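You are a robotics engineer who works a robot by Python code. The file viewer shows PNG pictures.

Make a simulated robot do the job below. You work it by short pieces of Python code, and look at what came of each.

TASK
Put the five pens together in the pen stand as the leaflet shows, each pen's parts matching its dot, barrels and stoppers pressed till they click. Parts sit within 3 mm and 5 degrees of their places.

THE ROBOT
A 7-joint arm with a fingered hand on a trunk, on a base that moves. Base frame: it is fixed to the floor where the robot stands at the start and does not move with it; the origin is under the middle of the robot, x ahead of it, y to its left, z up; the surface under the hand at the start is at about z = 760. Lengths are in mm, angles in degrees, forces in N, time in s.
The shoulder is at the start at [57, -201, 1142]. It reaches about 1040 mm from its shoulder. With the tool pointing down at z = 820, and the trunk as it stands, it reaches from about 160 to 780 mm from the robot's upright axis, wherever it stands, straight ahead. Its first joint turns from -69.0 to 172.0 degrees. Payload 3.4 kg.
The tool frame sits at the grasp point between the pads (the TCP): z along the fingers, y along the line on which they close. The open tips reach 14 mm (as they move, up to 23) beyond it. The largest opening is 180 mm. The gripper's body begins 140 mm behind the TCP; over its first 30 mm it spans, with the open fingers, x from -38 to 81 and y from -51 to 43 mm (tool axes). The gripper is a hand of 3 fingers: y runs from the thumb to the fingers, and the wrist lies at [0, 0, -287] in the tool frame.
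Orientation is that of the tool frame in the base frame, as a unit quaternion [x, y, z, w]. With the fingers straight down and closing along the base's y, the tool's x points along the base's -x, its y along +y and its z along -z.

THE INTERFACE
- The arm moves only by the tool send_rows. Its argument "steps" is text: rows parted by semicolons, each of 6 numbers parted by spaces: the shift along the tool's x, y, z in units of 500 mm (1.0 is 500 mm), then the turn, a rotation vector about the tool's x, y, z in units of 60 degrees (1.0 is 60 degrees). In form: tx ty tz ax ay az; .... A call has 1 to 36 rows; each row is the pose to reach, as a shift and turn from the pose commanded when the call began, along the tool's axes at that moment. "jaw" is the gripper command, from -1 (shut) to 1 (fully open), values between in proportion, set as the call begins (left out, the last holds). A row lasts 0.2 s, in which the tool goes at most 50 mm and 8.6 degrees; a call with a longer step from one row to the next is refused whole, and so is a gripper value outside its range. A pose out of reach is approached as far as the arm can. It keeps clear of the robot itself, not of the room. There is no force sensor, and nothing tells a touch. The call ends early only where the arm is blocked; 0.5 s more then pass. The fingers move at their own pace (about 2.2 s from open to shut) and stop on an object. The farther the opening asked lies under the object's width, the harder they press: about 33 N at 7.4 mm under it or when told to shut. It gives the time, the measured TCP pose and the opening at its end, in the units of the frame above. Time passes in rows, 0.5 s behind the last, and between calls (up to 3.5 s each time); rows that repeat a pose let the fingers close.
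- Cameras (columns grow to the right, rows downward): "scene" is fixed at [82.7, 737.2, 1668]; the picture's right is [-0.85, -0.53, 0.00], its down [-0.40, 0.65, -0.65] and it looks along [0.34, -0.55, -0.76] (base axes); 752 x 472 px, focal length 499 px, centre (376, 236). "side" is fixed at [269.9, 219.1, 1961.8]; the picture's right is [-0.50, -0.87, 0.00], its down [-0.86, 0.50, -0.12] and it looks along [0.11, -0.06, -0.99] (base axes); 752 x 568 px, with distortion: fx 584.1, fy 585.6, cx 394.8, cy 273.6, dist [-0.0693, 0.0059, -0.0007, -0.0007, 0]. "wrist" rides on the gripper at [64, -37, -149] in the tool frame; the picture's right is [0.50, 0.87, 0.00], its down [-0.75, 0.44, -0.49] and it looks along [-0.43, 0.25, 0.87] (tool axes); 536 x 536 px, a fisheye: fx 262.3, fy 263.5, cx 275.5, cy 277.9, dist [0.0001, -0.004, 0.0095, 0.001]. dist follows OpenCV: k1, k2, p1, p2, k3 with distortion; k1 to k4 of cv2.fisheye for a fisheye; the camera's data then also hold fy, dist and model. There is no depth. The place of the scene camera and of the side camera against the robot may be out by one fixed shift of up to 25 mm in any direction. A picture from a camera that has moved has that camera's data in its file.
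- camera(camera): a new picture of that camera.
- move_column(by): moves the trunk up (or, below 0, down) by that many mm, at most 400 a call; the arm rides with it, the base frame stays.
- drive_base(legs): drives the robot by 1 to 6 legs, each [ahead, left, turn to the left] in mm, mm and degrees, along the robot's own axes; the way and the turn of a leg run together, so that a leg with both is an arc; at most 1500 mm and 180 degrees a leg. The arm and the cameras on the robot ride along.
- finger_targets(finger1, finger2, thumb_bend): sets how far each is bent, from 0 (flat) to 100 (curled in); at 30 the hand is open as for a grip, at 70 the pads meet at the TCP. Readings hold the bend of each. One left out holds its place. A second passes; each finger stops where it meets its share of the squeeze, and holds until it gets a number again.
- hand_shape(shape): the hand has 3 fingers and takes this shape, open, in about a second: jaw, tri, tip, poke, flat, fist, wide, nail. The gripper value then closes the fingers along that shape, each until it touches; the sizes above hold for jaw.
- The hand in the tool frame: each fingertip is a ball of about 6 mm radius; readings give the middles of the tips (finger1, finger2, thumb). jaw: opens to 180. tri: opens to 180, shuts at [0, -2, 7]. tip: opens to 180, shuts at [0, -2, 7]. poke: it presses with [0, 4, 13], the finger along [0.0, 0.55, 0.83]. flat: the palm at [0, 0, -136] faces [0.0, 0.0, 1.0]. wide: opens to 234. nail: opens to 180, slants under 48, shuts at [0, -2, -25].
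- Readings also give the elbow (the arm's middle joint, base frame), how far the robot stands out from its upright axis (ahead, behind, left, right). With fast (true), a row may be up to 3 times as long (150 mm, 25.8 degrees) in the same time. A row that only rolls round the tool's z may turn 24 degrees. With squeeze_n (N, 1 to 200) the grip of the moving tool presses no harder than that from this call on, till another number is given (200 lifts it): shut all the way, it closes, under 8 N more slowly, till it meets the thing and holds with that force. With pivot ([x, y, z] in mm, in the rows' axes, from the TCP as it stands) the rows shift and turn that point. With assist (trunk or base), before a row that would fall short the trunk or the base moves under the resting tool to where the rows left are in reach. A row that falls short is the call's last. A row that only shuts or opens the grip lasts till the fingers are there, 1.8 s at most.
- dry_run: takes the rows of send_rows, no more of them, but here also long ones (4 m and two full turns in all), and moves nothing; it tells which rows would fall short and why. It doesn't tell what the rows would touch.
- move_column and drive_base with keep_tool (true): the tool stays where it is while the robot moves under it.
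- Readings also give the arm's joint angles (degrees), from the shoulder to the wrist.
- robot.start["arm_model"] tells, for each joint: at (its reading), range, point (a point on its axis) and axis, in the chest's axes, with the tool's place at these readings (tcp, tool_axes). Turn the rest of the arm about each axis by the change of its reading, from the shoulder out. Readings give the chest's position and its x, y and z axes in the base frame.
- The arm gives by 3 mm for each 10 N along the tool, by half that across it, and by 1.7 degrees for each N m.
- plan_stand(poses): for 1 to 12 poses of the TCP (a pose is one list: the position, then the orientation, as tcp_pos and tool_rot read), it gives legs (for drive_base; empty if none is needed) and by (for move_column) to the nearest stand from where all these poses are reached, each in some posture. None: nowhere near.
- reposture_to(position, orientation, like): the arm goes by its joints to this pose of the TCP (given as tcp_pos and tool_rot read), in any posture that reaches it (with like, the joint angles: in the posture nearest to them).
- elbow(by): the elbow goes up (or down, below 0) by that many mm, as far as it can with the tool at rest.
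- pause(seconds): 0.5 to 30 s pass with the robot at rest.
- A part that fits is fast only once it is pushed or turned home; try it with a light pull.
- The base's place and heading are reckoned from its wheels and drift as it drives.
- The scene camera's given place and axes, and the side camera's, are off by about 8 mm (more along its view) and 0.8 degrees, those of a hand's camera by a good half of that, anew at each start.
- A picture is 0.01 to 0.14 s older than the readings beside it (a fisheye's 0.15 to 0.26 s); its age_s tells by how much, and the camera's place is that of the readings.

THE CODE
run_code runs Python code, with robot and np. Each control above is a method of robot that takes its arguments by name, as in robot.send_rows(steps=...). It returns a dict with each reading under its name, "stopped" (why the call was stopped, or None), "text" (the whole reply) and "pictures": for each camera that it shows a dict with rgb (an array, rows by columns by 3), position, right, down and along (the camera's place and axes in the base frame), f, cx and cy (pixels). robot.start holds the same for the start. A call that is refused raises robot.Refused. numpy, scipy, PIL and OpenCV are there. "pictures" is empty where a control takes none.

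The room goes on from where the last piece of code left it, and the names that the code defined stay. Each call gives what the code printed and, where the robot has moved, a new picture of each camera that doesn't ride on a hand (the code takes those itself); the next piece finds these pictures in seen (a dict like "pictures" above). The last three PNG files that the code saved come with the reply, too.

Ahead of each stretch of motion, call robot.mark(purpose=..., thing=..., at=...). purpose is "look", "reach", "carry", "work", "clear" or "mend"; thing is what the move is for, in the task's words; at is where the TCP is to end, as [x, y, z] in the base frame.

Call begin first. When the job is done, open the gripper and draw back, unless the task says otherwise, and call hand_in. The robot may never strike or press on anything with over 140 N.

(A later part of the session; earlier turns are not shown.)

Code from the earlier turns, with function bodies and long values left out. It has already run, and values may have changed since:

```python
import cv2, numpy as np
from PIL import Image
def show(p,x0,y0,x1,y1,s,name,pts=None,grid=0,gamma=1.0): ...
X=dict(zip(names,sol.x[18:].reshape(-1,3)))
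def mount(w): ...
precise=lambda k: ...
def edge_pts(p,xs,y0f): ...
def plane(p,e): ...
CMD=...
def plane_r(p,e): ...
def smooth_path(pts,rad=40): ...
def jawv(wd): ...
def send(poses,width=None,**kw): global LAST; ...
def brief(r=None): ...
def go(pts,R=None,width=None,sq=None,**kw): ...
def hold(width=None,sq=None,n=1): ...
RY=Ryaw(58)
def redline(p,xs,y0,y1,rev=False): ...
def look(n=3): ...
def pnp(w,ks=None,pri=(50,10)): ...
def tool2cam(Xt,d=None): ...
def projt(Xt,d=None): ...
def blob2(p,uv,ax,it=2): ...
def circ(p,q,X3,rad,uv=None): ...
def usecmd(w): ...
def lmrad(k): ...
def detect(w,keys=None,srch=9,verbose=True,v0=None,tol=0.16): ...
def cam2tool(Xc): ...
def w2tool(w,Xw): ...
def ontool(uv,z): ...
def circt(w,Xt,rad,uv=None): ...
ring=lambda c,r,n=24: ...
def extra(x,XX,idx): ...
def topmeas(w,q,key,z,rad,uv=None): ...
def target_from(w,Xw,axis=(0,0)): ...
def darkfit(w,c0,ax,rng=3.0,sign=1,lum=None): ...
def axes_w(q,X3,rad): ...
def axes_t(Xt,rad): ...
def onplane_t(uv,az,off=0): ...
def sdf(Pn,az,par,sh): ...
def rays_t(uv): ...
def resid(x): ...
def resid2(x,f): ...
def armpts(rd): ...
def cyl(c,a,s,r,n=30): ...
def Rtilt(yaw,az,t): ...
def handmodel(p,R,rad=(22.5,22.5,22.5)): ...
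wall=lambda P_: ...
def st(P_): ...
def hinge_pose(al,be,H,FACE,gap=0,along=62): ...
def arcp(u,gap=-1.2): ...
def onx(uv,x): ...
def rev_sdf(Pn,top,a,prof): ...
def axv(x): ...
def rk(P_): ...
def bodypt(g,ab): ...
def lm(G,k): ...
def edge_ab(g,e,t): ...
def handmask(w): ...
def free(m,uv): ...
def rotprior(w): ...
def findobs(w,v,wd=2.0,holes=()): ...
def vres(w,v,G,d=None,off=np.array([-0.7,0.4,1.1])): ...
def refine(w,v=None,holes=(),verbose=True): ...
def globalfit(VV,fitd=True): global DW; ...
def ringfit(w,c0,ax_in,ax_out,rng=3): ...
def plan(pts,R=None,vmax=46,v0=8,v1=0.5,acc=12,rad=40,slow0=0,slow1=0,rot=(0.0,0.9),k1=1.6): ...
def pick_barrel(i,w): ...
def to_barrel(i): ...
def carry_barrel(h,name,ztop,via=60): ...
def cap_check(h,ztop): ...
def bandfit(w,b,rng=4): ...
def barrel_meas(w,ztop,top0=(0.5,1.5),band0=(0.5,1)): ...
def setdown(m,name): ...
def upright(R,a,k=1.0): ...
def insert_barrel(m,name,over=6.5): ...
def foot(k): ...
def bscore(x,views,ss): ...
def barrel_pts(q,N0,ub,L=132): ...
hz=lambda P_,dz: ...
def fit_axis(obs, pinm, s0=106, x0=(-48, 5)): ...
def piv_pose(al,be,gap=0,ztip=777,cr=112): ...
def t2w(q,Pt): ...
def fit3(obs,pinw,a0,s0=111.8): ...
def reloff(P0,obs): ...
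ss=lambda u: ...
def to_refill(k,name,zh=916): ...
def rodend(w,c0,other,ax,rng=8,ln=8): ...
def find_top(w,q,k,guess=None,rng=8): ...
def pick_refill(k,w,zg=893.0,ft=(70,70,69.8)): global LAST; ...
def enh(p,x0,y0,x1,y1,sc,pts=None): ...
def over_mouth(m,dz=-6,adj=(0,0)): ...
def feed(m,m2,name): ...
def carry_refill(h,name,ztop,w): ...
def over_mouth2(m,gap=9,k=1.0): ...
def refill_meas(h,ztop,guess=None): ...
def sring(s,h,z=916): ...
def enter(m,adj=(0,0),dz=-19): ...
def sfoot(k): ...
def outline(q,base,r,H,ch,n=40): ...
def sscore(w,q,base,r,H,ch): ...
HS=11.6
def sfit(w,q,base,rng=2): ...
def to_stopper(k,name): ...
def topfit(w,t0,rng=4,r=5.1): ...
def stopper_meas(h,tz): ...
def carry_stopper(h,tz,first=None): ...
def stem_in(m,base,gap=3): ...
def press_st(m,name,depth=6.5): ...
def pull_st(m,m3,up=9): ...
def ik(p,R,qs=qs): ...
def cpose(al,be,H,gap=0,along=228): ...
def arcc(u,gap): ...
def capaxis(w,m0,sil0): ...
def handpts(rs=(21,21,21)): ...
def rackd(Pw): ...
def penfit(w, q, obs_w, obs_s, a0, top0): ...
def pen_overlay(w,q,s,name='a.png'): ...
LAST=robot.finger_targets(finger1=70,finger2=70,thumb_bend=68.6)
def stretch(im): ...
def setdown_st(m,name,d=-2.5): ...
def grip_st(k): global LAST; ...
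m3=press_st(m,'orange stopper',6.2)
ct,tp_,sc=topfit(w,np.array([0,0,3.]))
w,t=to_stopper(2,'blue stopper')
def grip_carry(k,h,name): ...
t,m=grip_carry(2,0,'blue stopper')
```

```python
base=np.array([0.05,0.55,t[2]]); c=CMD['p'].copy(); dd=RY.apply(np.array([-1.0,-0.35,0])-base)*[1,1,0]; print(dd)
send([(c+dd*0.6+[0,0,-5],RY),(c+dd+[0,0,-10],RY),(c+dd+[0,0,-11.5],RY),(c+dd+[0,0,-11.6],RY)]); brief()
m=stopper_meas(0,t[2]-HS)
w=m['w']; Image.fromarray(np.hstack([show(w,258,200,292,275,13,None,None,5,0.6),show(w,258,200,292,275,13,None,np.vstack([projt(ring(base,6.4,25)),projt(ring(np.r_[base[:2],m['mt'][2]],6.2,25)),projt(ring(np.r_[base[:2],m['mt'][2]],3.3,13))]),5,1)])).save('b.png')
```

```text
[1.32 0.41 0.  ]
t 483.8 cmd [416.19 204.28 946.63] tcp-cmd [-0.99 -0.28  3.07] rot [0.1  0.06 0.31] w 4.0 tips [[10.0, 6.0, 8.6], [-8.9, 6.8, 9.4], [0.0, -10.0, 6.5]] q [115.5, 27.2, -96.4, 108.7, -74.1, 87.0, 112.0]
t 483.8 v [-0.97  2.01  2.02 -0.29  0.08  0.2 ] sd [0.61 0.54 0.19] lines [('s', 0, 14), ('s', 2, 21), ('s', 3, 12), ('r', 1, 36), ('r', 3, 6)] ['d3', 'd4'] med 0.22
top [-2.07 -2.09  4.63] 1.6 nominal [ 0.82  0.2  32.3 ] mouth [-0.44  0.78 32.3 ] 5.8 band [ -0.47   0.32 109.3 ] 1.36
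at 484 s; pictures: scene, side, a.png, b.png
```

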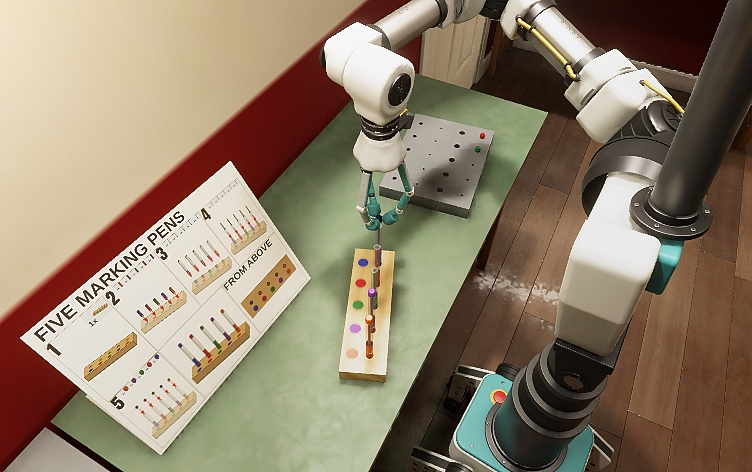

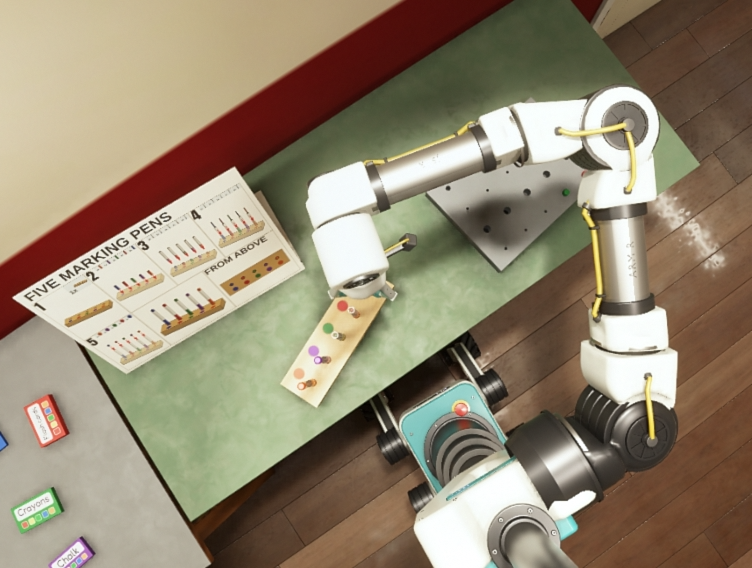

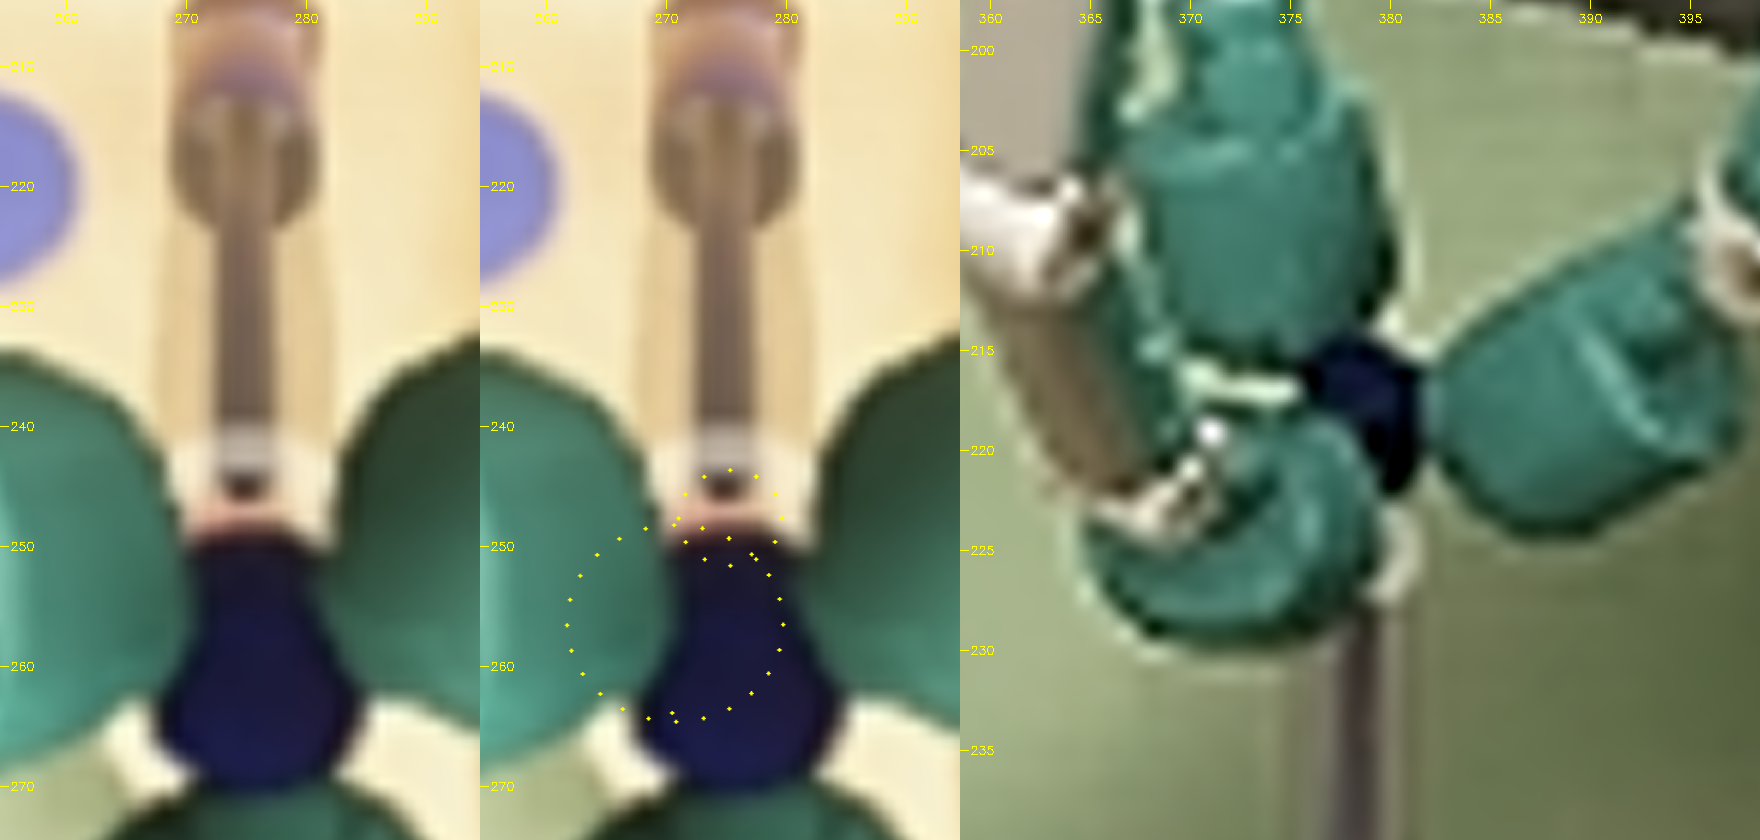

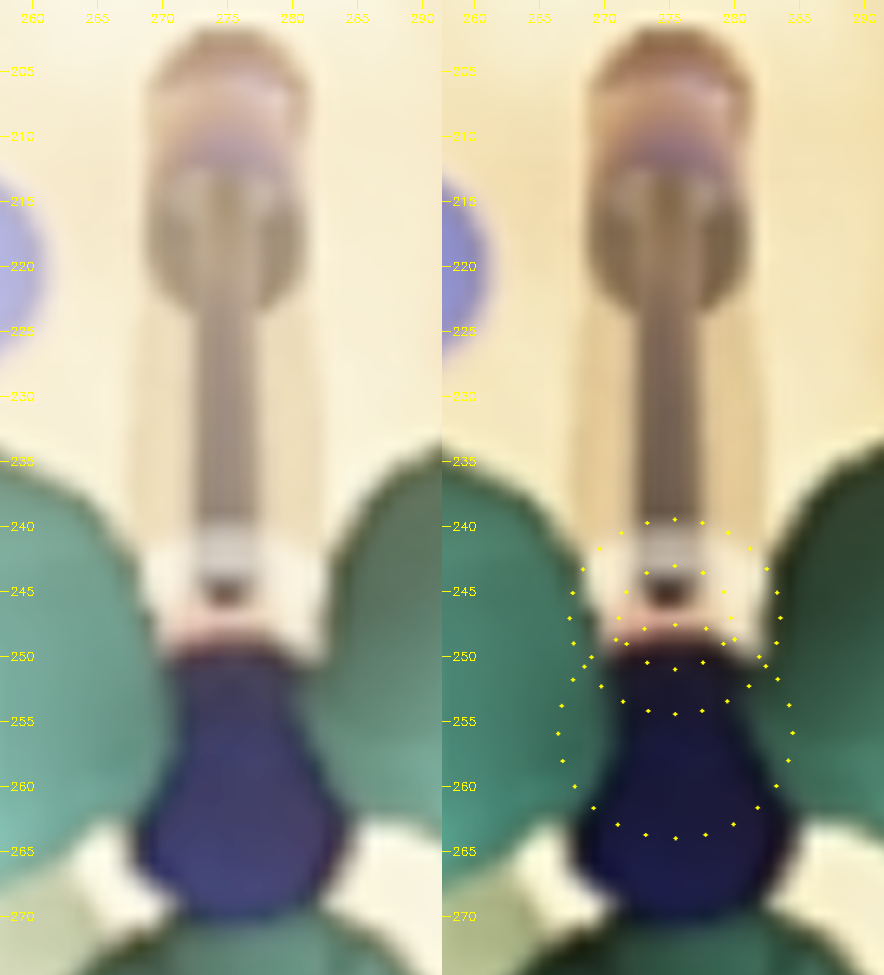

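```python
m['mouth']=np.array([-0.15,0.35,m['mt'][2]]); m['top']=np.array([0.3,0.9,t[2]-HS])
m2=stem_in(m,base,gap=2.2)
```

```text
shift [ 0.28  0.06 -0.  ] seat 931.5286294436373
t 484.9 cmd [416.47 204.35 933.73] tcp-cmd [-2.77 -1.25  1.87] rot [0.1  0.06 0.31] w 4.1 tips [[10.0, 6.0, 8.6], [-9.3, 6.5, 8.7], [0.0, -10.0, 6.5]] q [114.4, 27.3, -97.0, 109.2, -75.4, 86.1, 112.2]
t 484.9 v [-0.59  2.13  2.49 -0.23  0.04  0.2 ] sd [0.62 0.52 0.19] lines [('s', 0, 14), ('s', 1, 4), ('s', 2, 21), ('s', 3, 14), ('r', 1, 36), ('r', 3, 5)] ['d4'] med 0.23
top [-1.41 -1.97  4.63] 1.1 nominal [ 1.61  0.65 19.95] mouth [ 1.04 -0.26 19.95] 4.7 band [ 0.46  0.67 96.95] 1.29
at 485 s; pictures: scene, side, a.png
```

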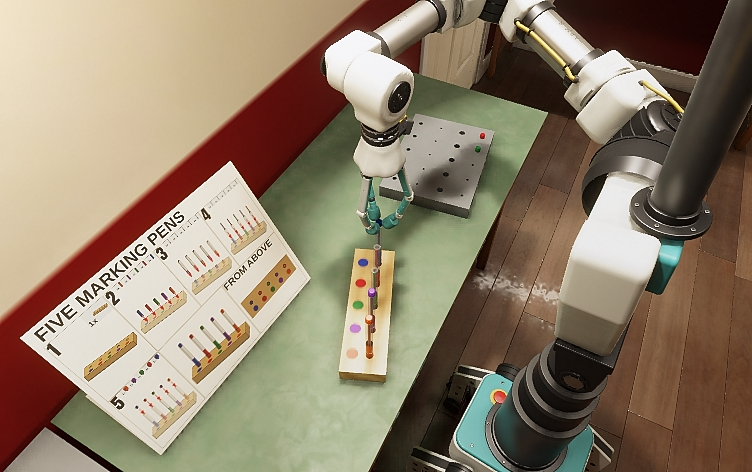

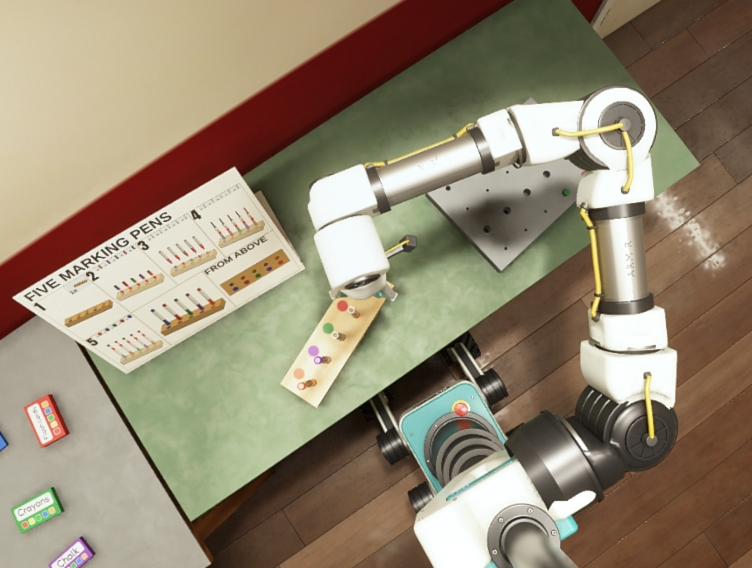

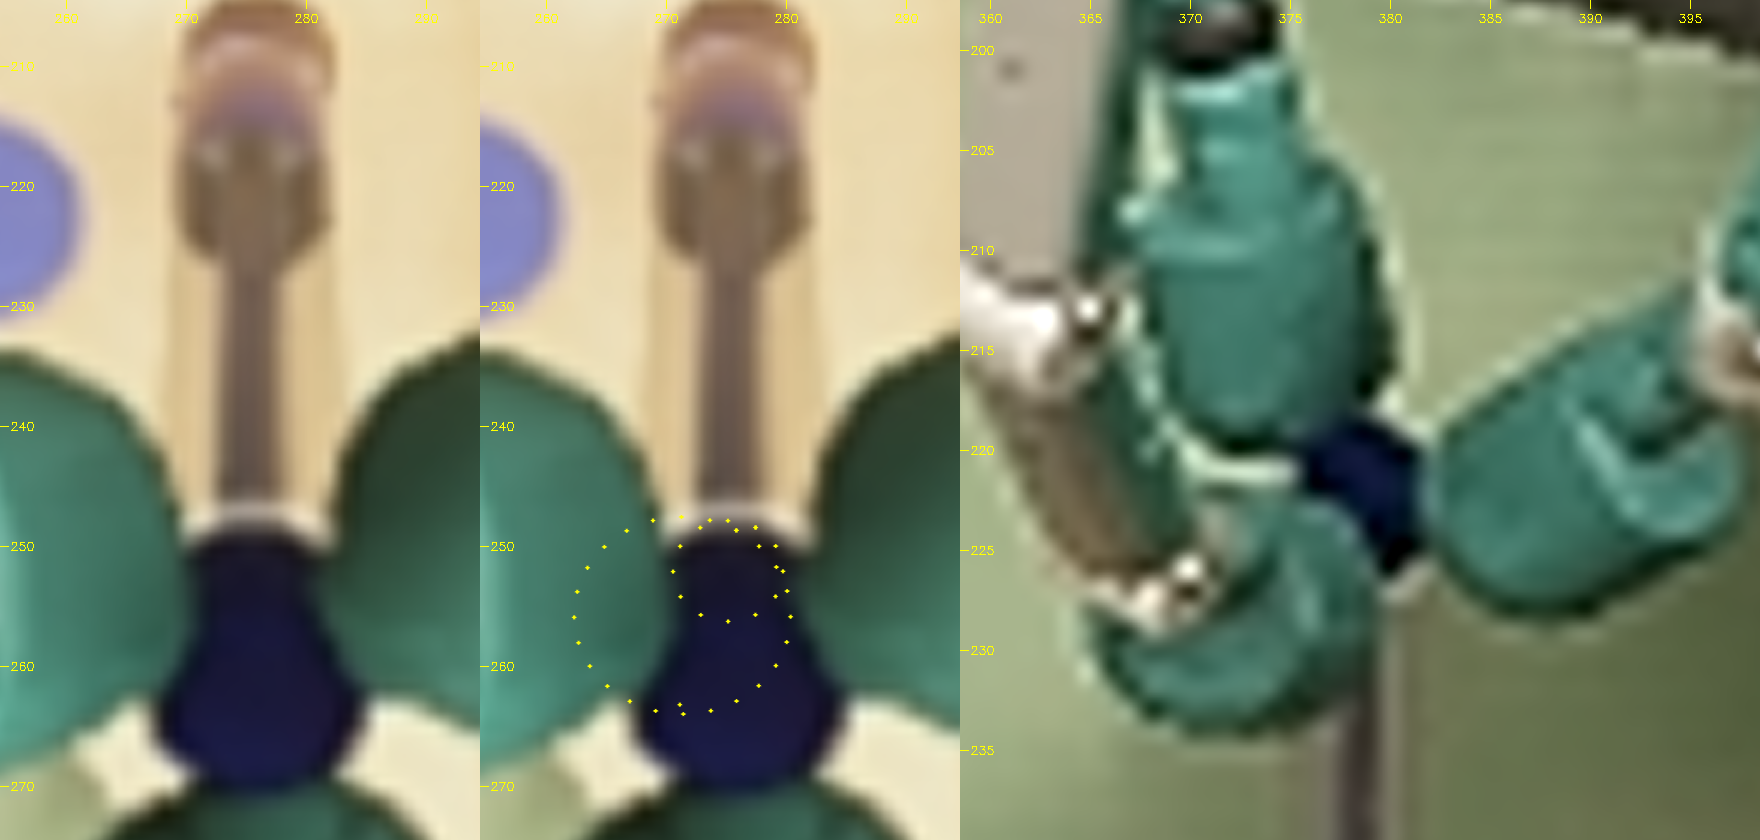

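```python
m['zs']=930.5
m3=press_st(m,'blue stopper',6.3)
m4=pull_st(m,m3,8)
```

```text
t 486.1 cmd [416.47 204.35 924.2 ] tcp-cmd [-1.97  0.05  7.3 ] rot [ 0.16 -0.04  0.31] w 3.7 tips [[8.6, 6.0, 8.4], [-7.4, 7.2, 8.0], [0.0, -10.0, 6.5]] q [113.9, 27.3, -97.3, 109.2, -76.0, 85.7, 112.3]
t 486.1 v [-1.36  1.71  6.59 -0.1   0.    0.23] sd [0.58 0.46 0.17] lines [('s', 0, 14), ('s', 1, 7), ('s', 2, 19), ('s', 3, 13), ('r', 1, 36), ('r', 3, 4)] ['d3', 'd4'] med 0.22
top [-2.46 -2.14  4.63] 1.0 nominal [ 1.23  0.09 14.7 ] mouth [ 2.01 -0.88 14.7 ] 3.2 band [ 0.23  0.19 91.7 ] 1.37
v [-1.36  1.71  6.59 -0.1   0.    0.23]
t 487.5 cmd [416.47 204.35 938.5 ] tcp-cmd [-2.17 -0.45  0.3 ] rot [0.1  0.06 0.31] w 4.1 tips [[9.6, 7.1, 8.3], [-7.4, 7.2, 8.0], [-0.5, -11.3, 7.2]] q [114.8, 27.2, -97.6, 108.9, -75.0, 85.7, 111.9]
t 487.5 v [-1.57  2.07 -0.37 -0.24  0.08  0.22] sd [0.65 0.53 0.19] lines [('s', 0, 14), ('s', 1, 4), ('s', 2, 21), ('s', 3, 12), ('r', 1, 36), ('r', 3, 5)] ['d3'] med 0.22
top [-0.45  0.95  4.63] 0.9 nominal [ 0.94 -0.25 21.85] mouth [-0.5   1.14 21.85] 3.0 band [-2.3   1.32 98.85] 1.37
v [-1.57  2.07 -0.37 -0.24  0.08  0.22]
at 487 s; pictures: scene, side, a.png, b.png
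```

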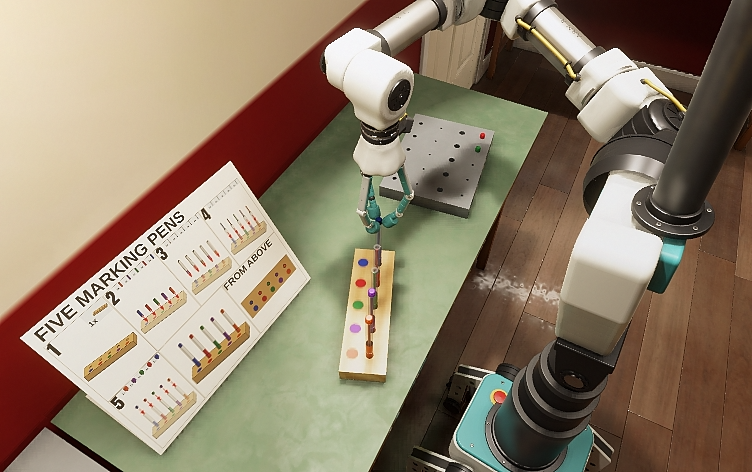

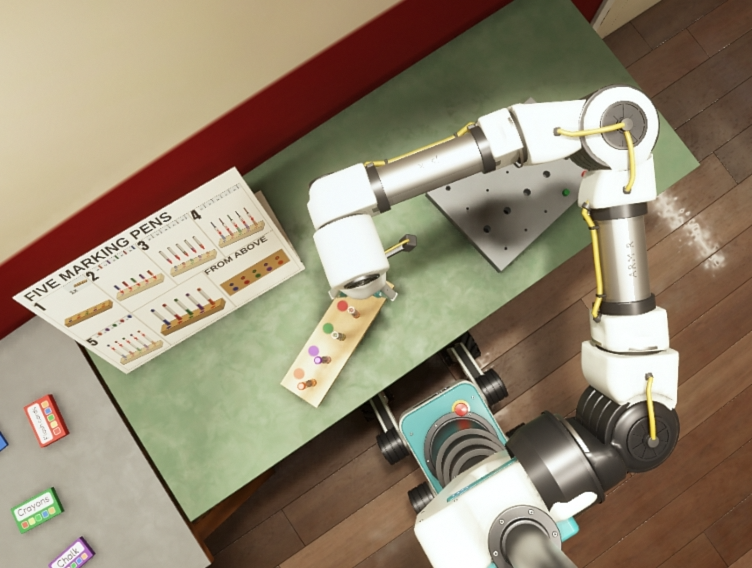

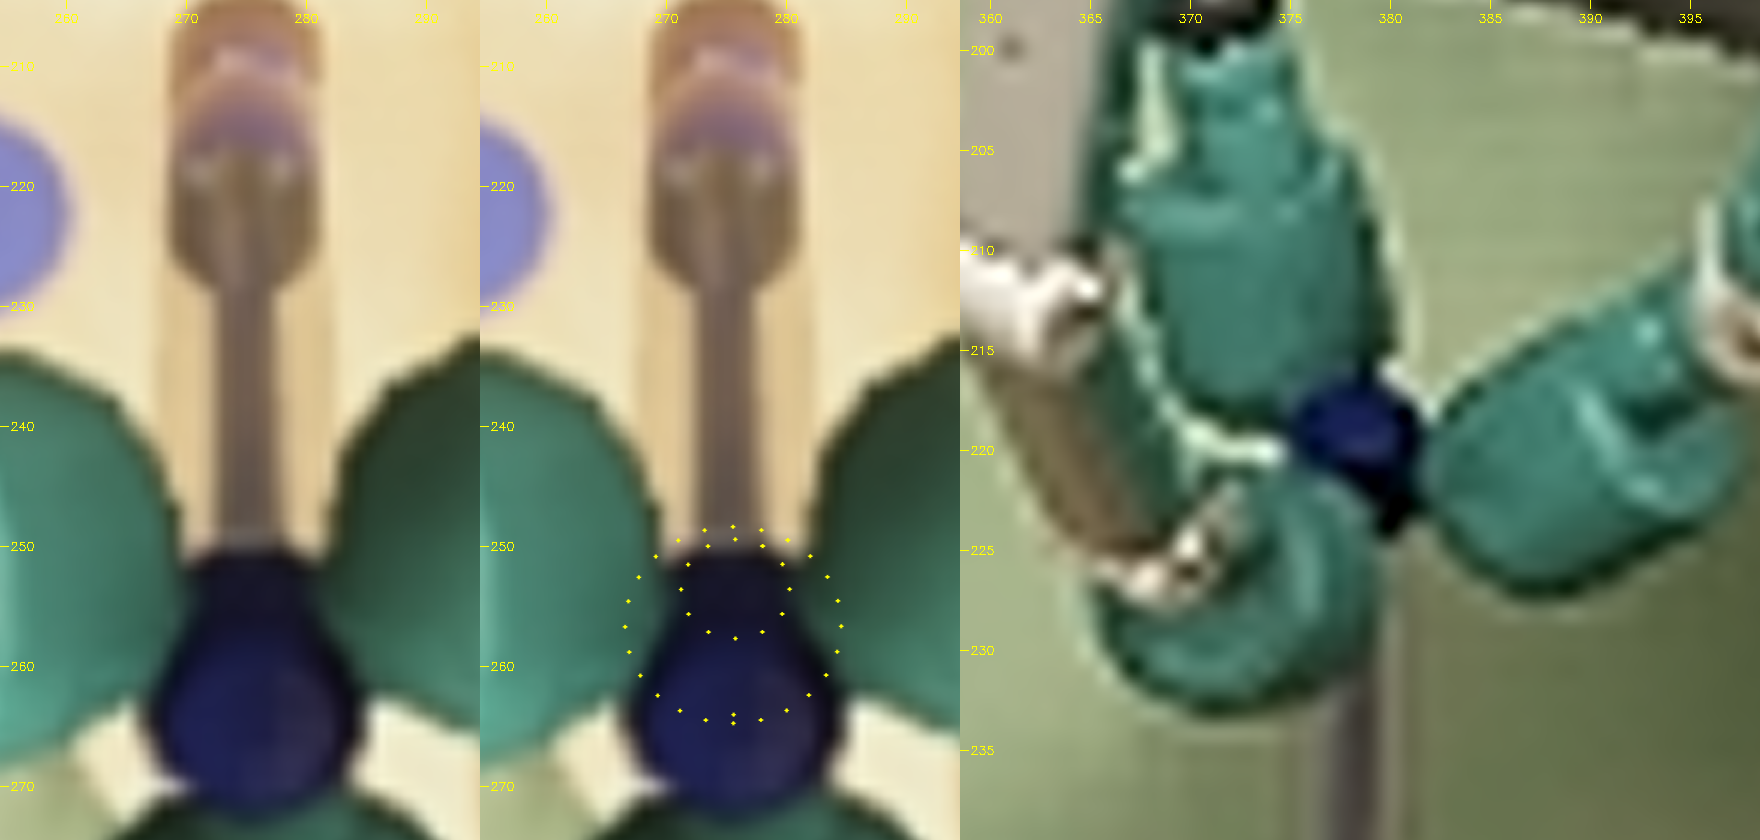

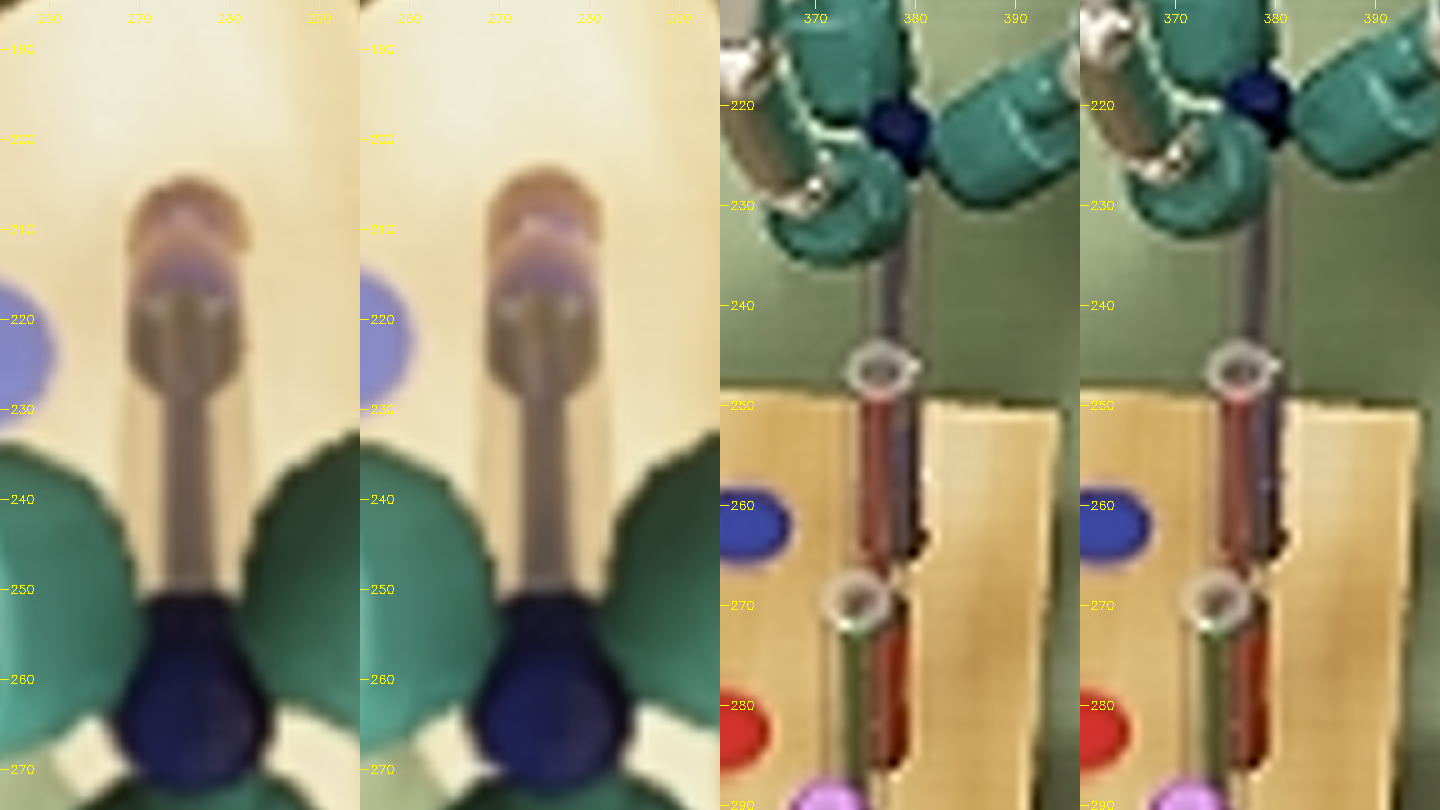

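```python
setdown_st(m,'blue pen')
rs=np.linalg.norm(np.array(LAST['fingertips'])[:,:2],axis=1); print(rs); assert rs.min()>16
w,t=to_stopper(1,'green stopper')
```

```text
t 488.7 cmd [416.47 204.35 928.  ] tcp-cmd [-2.47  0.35  3.4 ] rot [ 0.16 -0.04  0.31] w 4.3 tips [[9.5, 6.2, 8.6], [-7.4, 7.2, 8.0], [-0.5, -11.3, 7.2]] q [114.1, 27.1, -98.1, 109.1, -75.9, 85.0, 112.1]
t 489.9 cmd [416.47 204.35 929.5 ] tcp-cmd [-1.07  0.25  1.3 ] rot [0.1  0.06 0.31] w 27.2 tips [[18.4, 9.7, 8.0], [-17.4, 10.7, 7.1], [-0.6, -19.9, 7.0]] q [114.1, 27.2, -98.1, 109.2, -75.9, 85.1, 112.2]
[20.8  20.43 19.91]
t 493.4 cmd [ 391.01 -237.19  828.  ] tcp-cmd [-1.81 -0.51  2.  ] rot [0.1  0.06 0.31] w 27.5 tips [[18.4, 9.7, 8.0], [-17.7, 10.4, 6.8], [-0.6, -19.9, 7.0]] q [103.7, 91.6, -99.0, 111.8, -91.4, 87.7, 52.1]
t 493.4 v [-1.02  0.15  3.01 -0.05  0.08  0.3 ] sd [0.25 0.23 0.27] lines [('r', 0, 36), ('r', 1, 26), ('r', 2, 27), ('r', 3, 13)] ['rh0', 'rh2'] med 0.21
stopper [0.09 0.03 0.  ] 8.6 [[-1.09 -0.02 37.86]]
t 494.9 cmd [ 391.77 -236.38  809.  ] tcp-cmd [ 0.73 -1.02  2.3 ] rot [0.1  0.06 0.31] w 27.5 tips [[18.4, 9.7, 8.0], [-17.7, 10.4, 6.8], [-0.6, -19.9, 7.0]] q [101.8, 91.1, -100.1, 111.4, -92.4, 84.9, 52.3]
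t 494.9 v [-0.9   0.25  1.45 -0.06  0.08  0.32] sd [0.21 0.2  0.25] lines [('r', 0, 36), ('r', 1, 23), ('r', 2, 29), ('r', 3, 15)] ['rh0', 'rh2'] med 0.22
stopper [ 0.08 -0.07  0.  ] 8.0 [ 0.23  0.24 17.29]
at 495 s; pictures: scene, side, a.png
```

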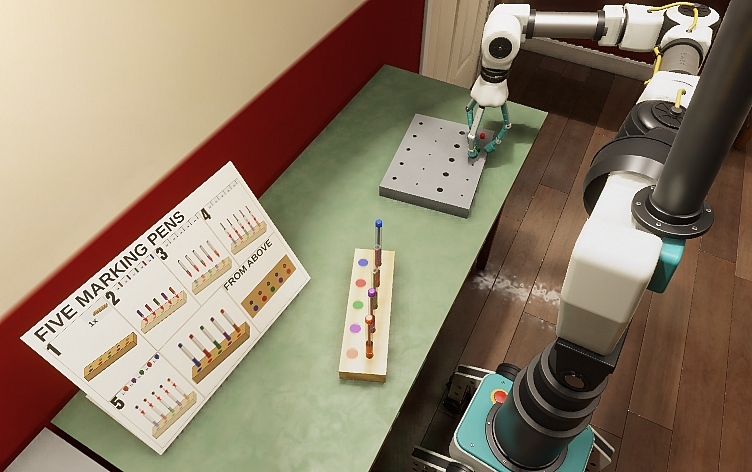

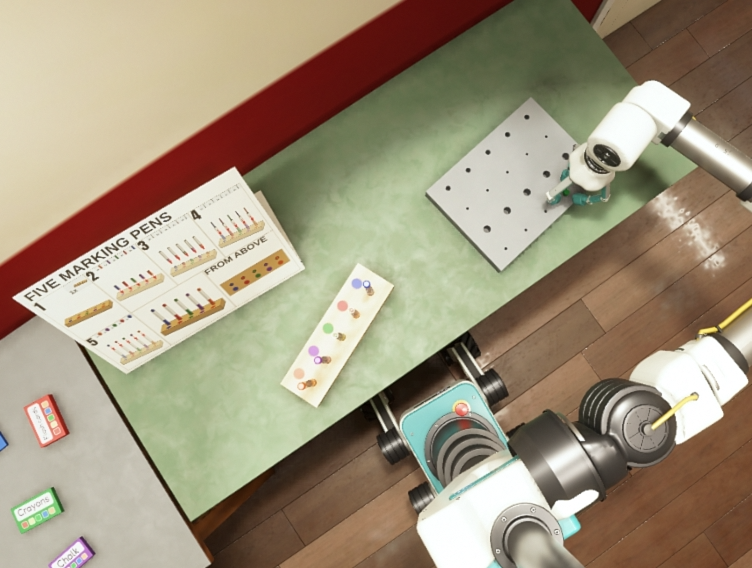

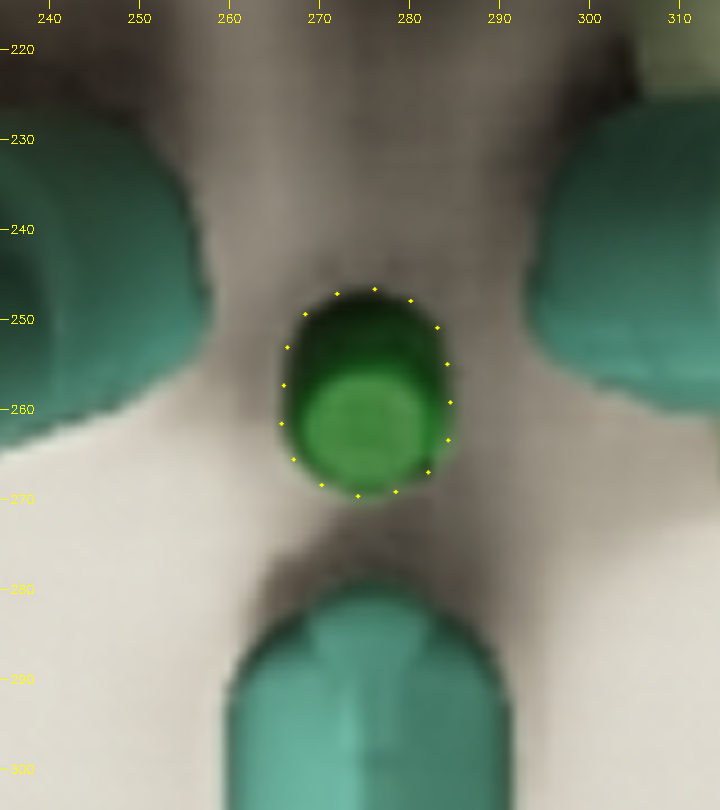

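```python
t,m=grip_carry(1,2,'green stopper')
```

```text
t 496.3 cmd [ 391.77 -236.38  809.  ] tcp-cmd [ 0.63 -1.02  2.3 ] rot [0.1  0.06 0.31] w 4.1 tips [[8.6, 6.1, 9.4], [-9.5, 6.0, 9.4], [0.2, -11.0, 7.0]] q [101.8, 91.1, -100.1, 111.4, -92.4, 84.9, 52.2]
[68.0, 67.0, 68.0]
t 496.3 v [-1.03  0.18  0.77 -0.06  0.04  0.3 ] sd [0.2  0.18 0.23] lines [('r', 0, 36), ('r', 1, 22), ('r', 2, 31), ('r', 3, 17)] ['rh0', 'rh2'] med 0.22
base [ 0.15  0.38 16.61] top [-0.84  0.01  5.01] 2.7
[10.54 11.24 11.  ]
t 501.5 cmd [366.83 295.81 958.61] tcp-cmd [-3.23 -0.01  2.19] rot [0.   0.   0.31] w 3.4 tips [[8.3, 6.6, 9.0], [-9.5, 6.0, 9.4], [0.2, -11.0, 7.0]] q [113.7, 13.0, -90.8, 105.6, -73.8, 88.6, 124.2]
t 501.5 v [-0.62  0.78 -0.35 -0.02 -0.06  0.15] sd [0.72 0.7  0.41] lines [('s', 0, 13), ('s', 1, 7), ('s', 2, 24), ('s', 3, 17)] ['d0', 'd1'] med 0.24
top [-2.71 -2.47  5.01] 2.9 nominal [-0.07  0.25 42.28] mouth [-0.1   0.32 42.28] 11.5 band [ -0.24  -0.26 119.28] 1.45
at 501 s; pictures: scene, side, b.png, a.png
```

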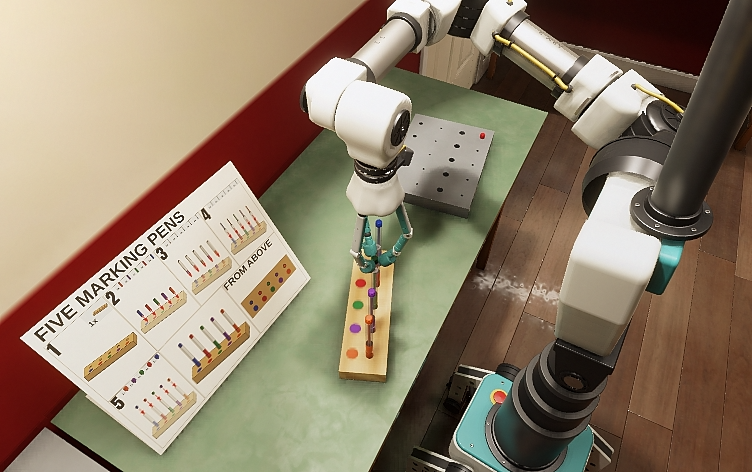

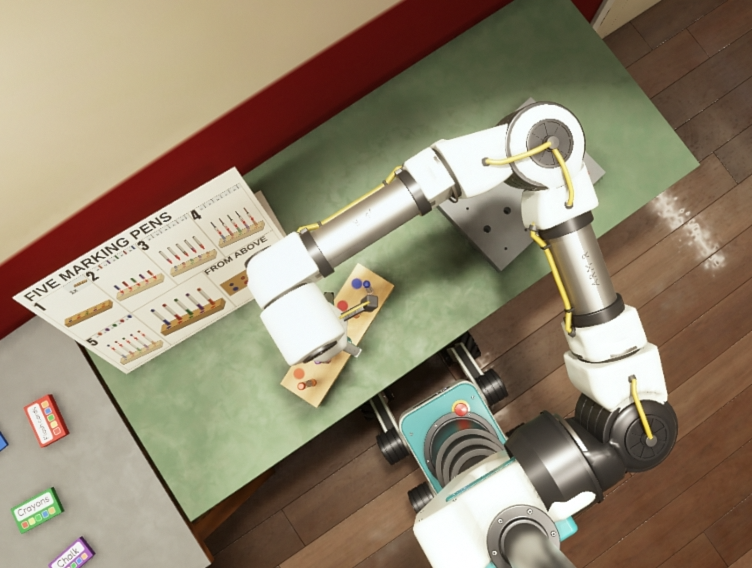

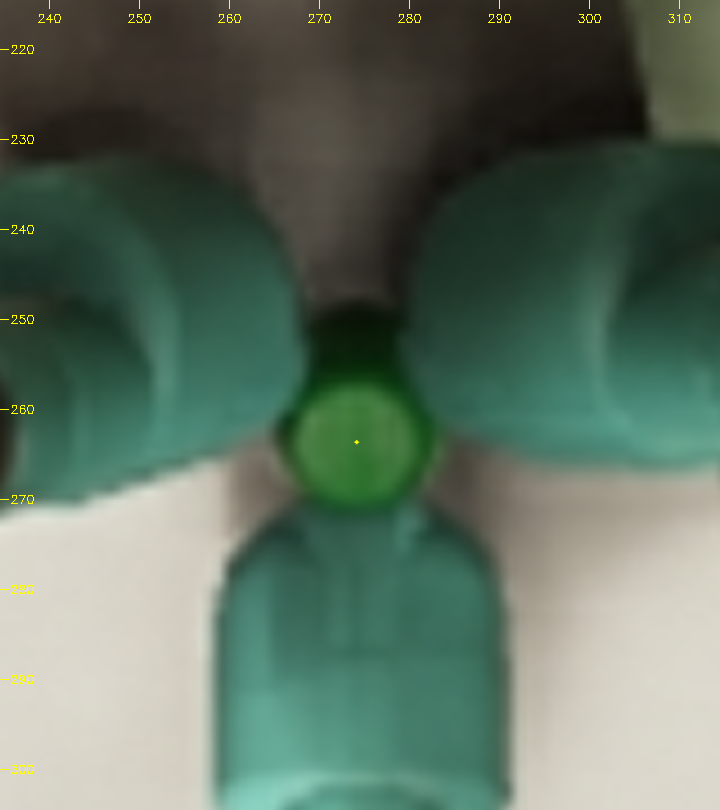

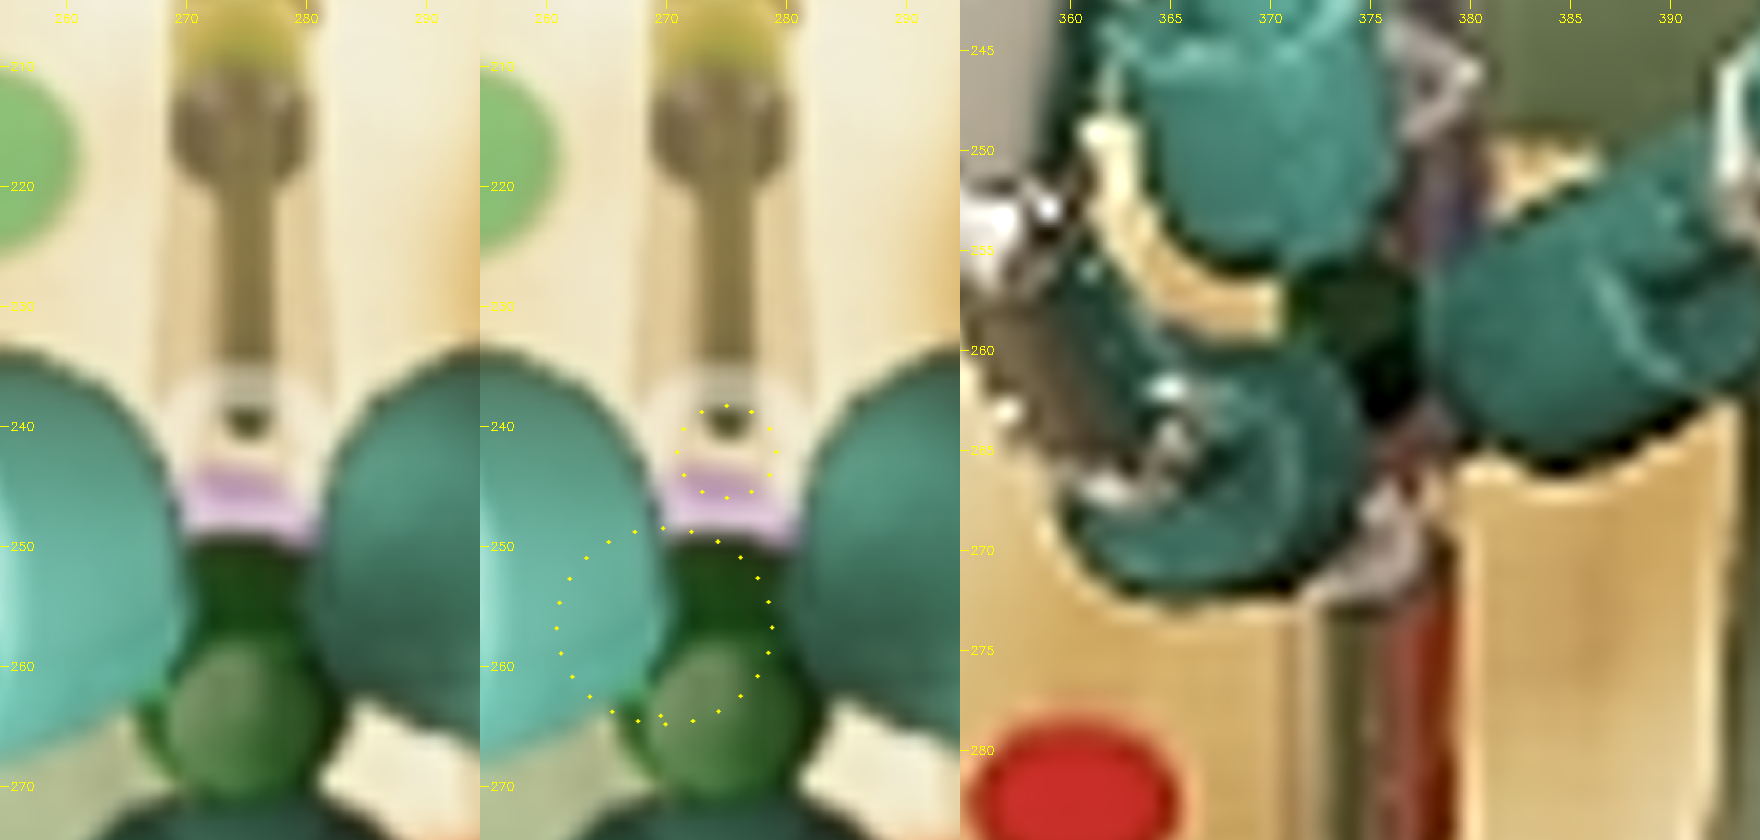

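```python
base=np.array([-0.85,0.5,t[2]]); print(ontool([[274.8,264.2]],t[2]-HS),projt(ring(base,6.4,25))[:,1].min())
m['top']=np.array([-0.9,0.5,t[2]-HS]); m2=stem_in(m,base)
```

```text
[[-0.99  0.61  5.01]] 248.34527739070614
shift [-0.25 -0.73 -0.  ] seat 931.911845243973
t 502.9 cmd [366.58 295.07 934.91] tcp-cmd [-3.88 -0.77  2.69] rot [0.1  0.06 0.31] w 3.4 tips [[8.3, 6.6, 9.0], [-9.5, 6.0, 9.4], [0.2, -11.0, 7.0]] q [112.0, 13.0, -92.3, 106.7, -76.0, 87.0, 124.9]
t 502.9 v [-1.03  0.71  1.87 -0.02  0.04  0.21] sd [0.76 0.76 0.39] lines [('s', 0, 11), ('s', 1, 7), ('s', 2, 23), ('s', 3, 17)] ['d0', 'd1'] med 0.24
top [-2.77 -2.48  5.01] 3.0 nominal [-1.28 -0.23 20.8 ] mouth [-0.21  0.23 20.8 ] 6.4 band [-1.4 -0.6 97.8] 1.52
at 503 s; pictures: scene, side, a.png
```

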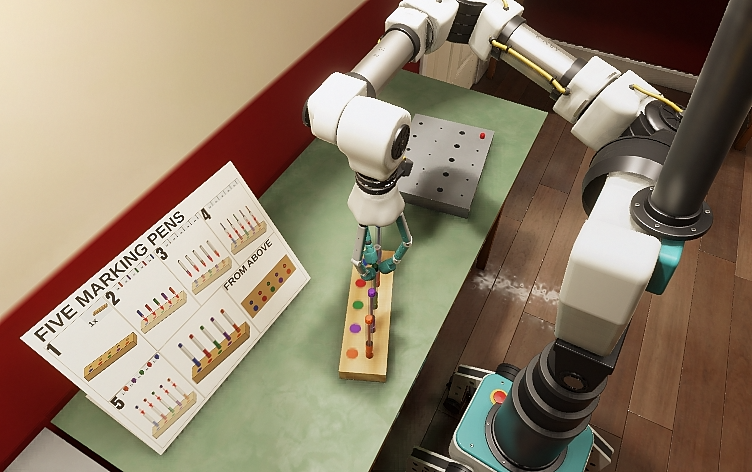

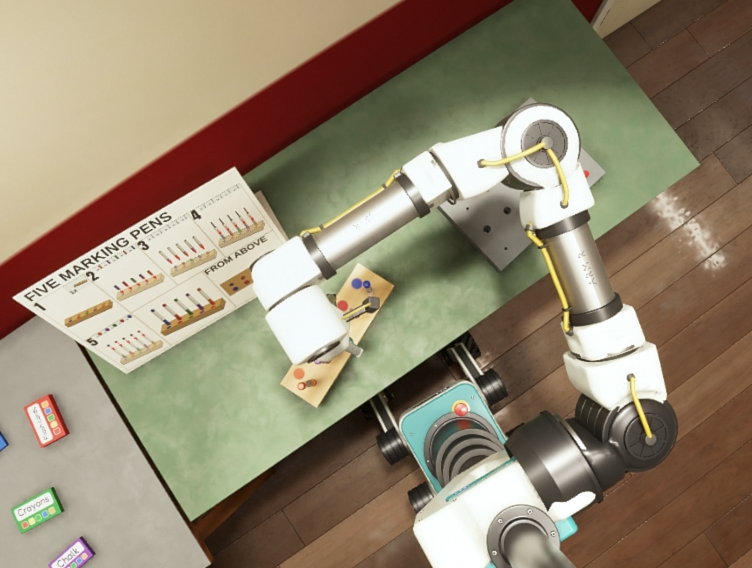

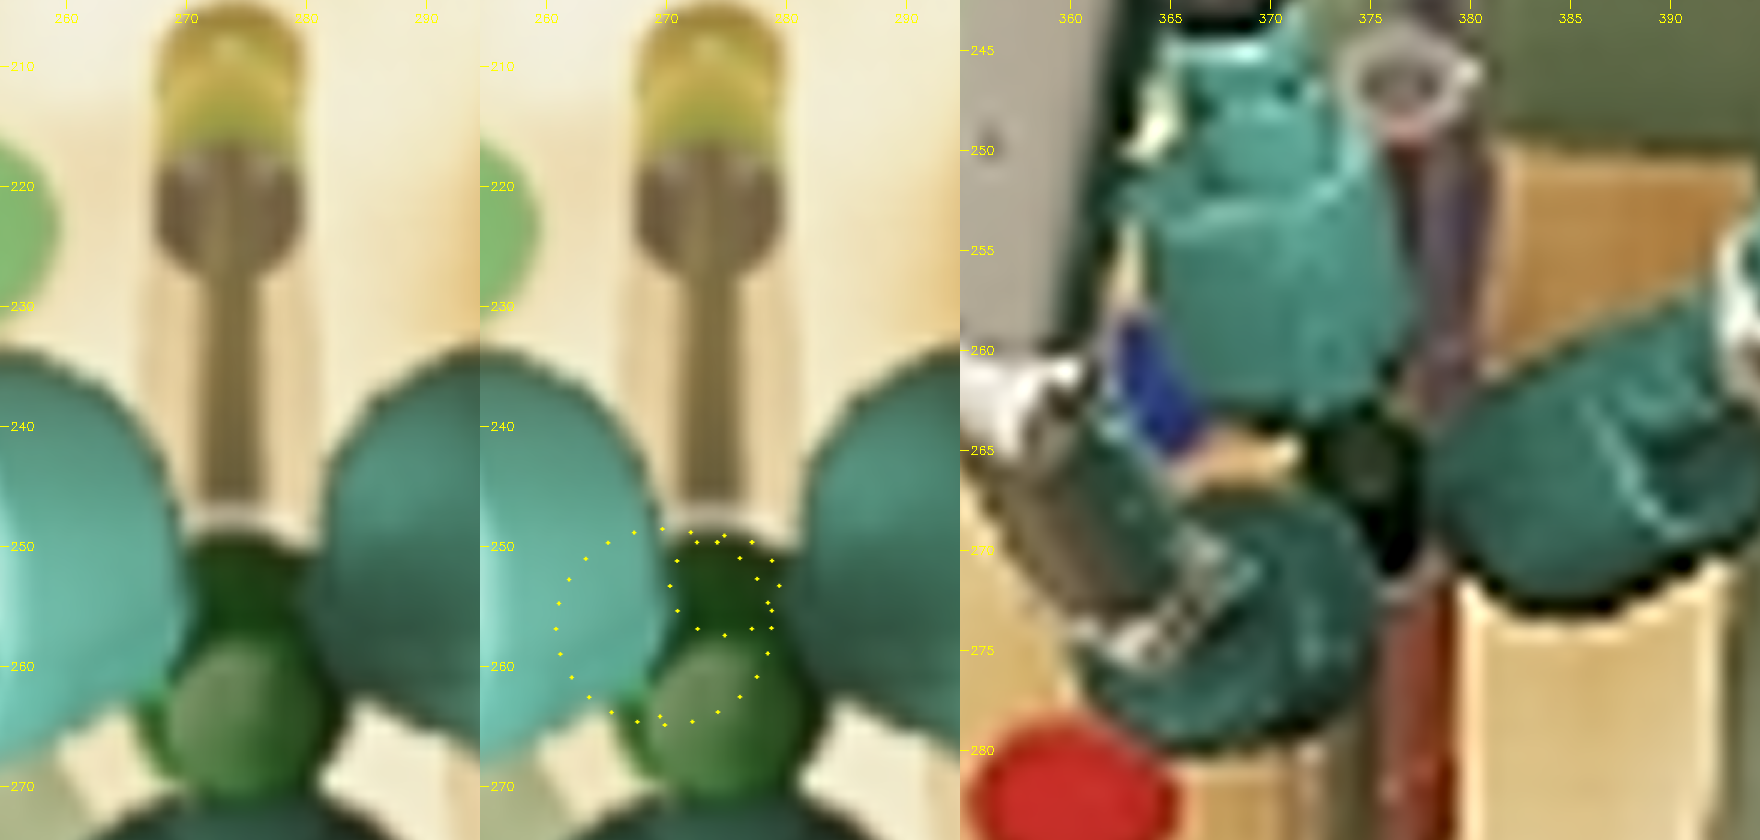

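```python
m['zs']=931.5
m3=press_st(m,'green stopper',6.3)
m4=pull_st(m,m3,8)
```

```text
t 504.3 cmd [366.58 295.07 925.2 ] tcp-cmd [-3.88 -0.07  5.7 ] rot [0.2  0.11 0.31] w 3.2 tips [[8.1, 6.1, 7.8], [-9.5, 6.0, 9.4], [-0.1, -10.3, 6.9]] q [111.4, 13.0, -92.8, 106.9, -76.6, 86.4, 125.0]
t 504.3 v [-1.7   0.05  3.08  0.2   0.03  0.2 ] sd [0.78 0.62 0.37] lines [('s', 0, 11), ('s', 1, 7), ('s', 2, 23), ('s', 3, 16)] ['d0', 'd1'] med 0.21
top [-2.79  1.44  5.01] 5.0 nominal [-1.65 -0.75 12.6 ] mouth [ 0.82 -0.67 12.6 ] 3.6 band [-0.97 -0.86 89.6 ] 1.51
v [-1.7   0.05  3.08  0.2   0.03  0.2 ]
t 505.6 cmd [366.58 295.07 939.5 ] tcp-cmd [-1.98  0.83  2.9 ] rot [0.1  0.06 0.31] w 3.5 tips [[8.7, 5.9, 8.9], [-9.5, 6.0, 9.4], [0.1, -10.9, 7.8]] q [112.2, 13.0, -92.0, 106.4, -75.7, 87.3, 124.6]
t 505.6 v [-0.56  0.6  -2.22 -0.    0.01  0.19] sd [0.71 0.67 0.39] lines [('s', 0, 13), ('s', 1, 7), ('s', 2, 23), ('s', 3, 17)] ['d0', 'd1'] med 0.25
top [-1.91  0.94  5.01] 4.4 nominal [-1.04  0.28 21.32] mouth [-1.58  0.66 21.32] 3.8 band [-3.2   0.79 98.32] 1.46
v [-0.56  0.6  -2.22 -0.    0.01  0.19]
at 506 s; pictures: scene, side, a.png, b.png
```

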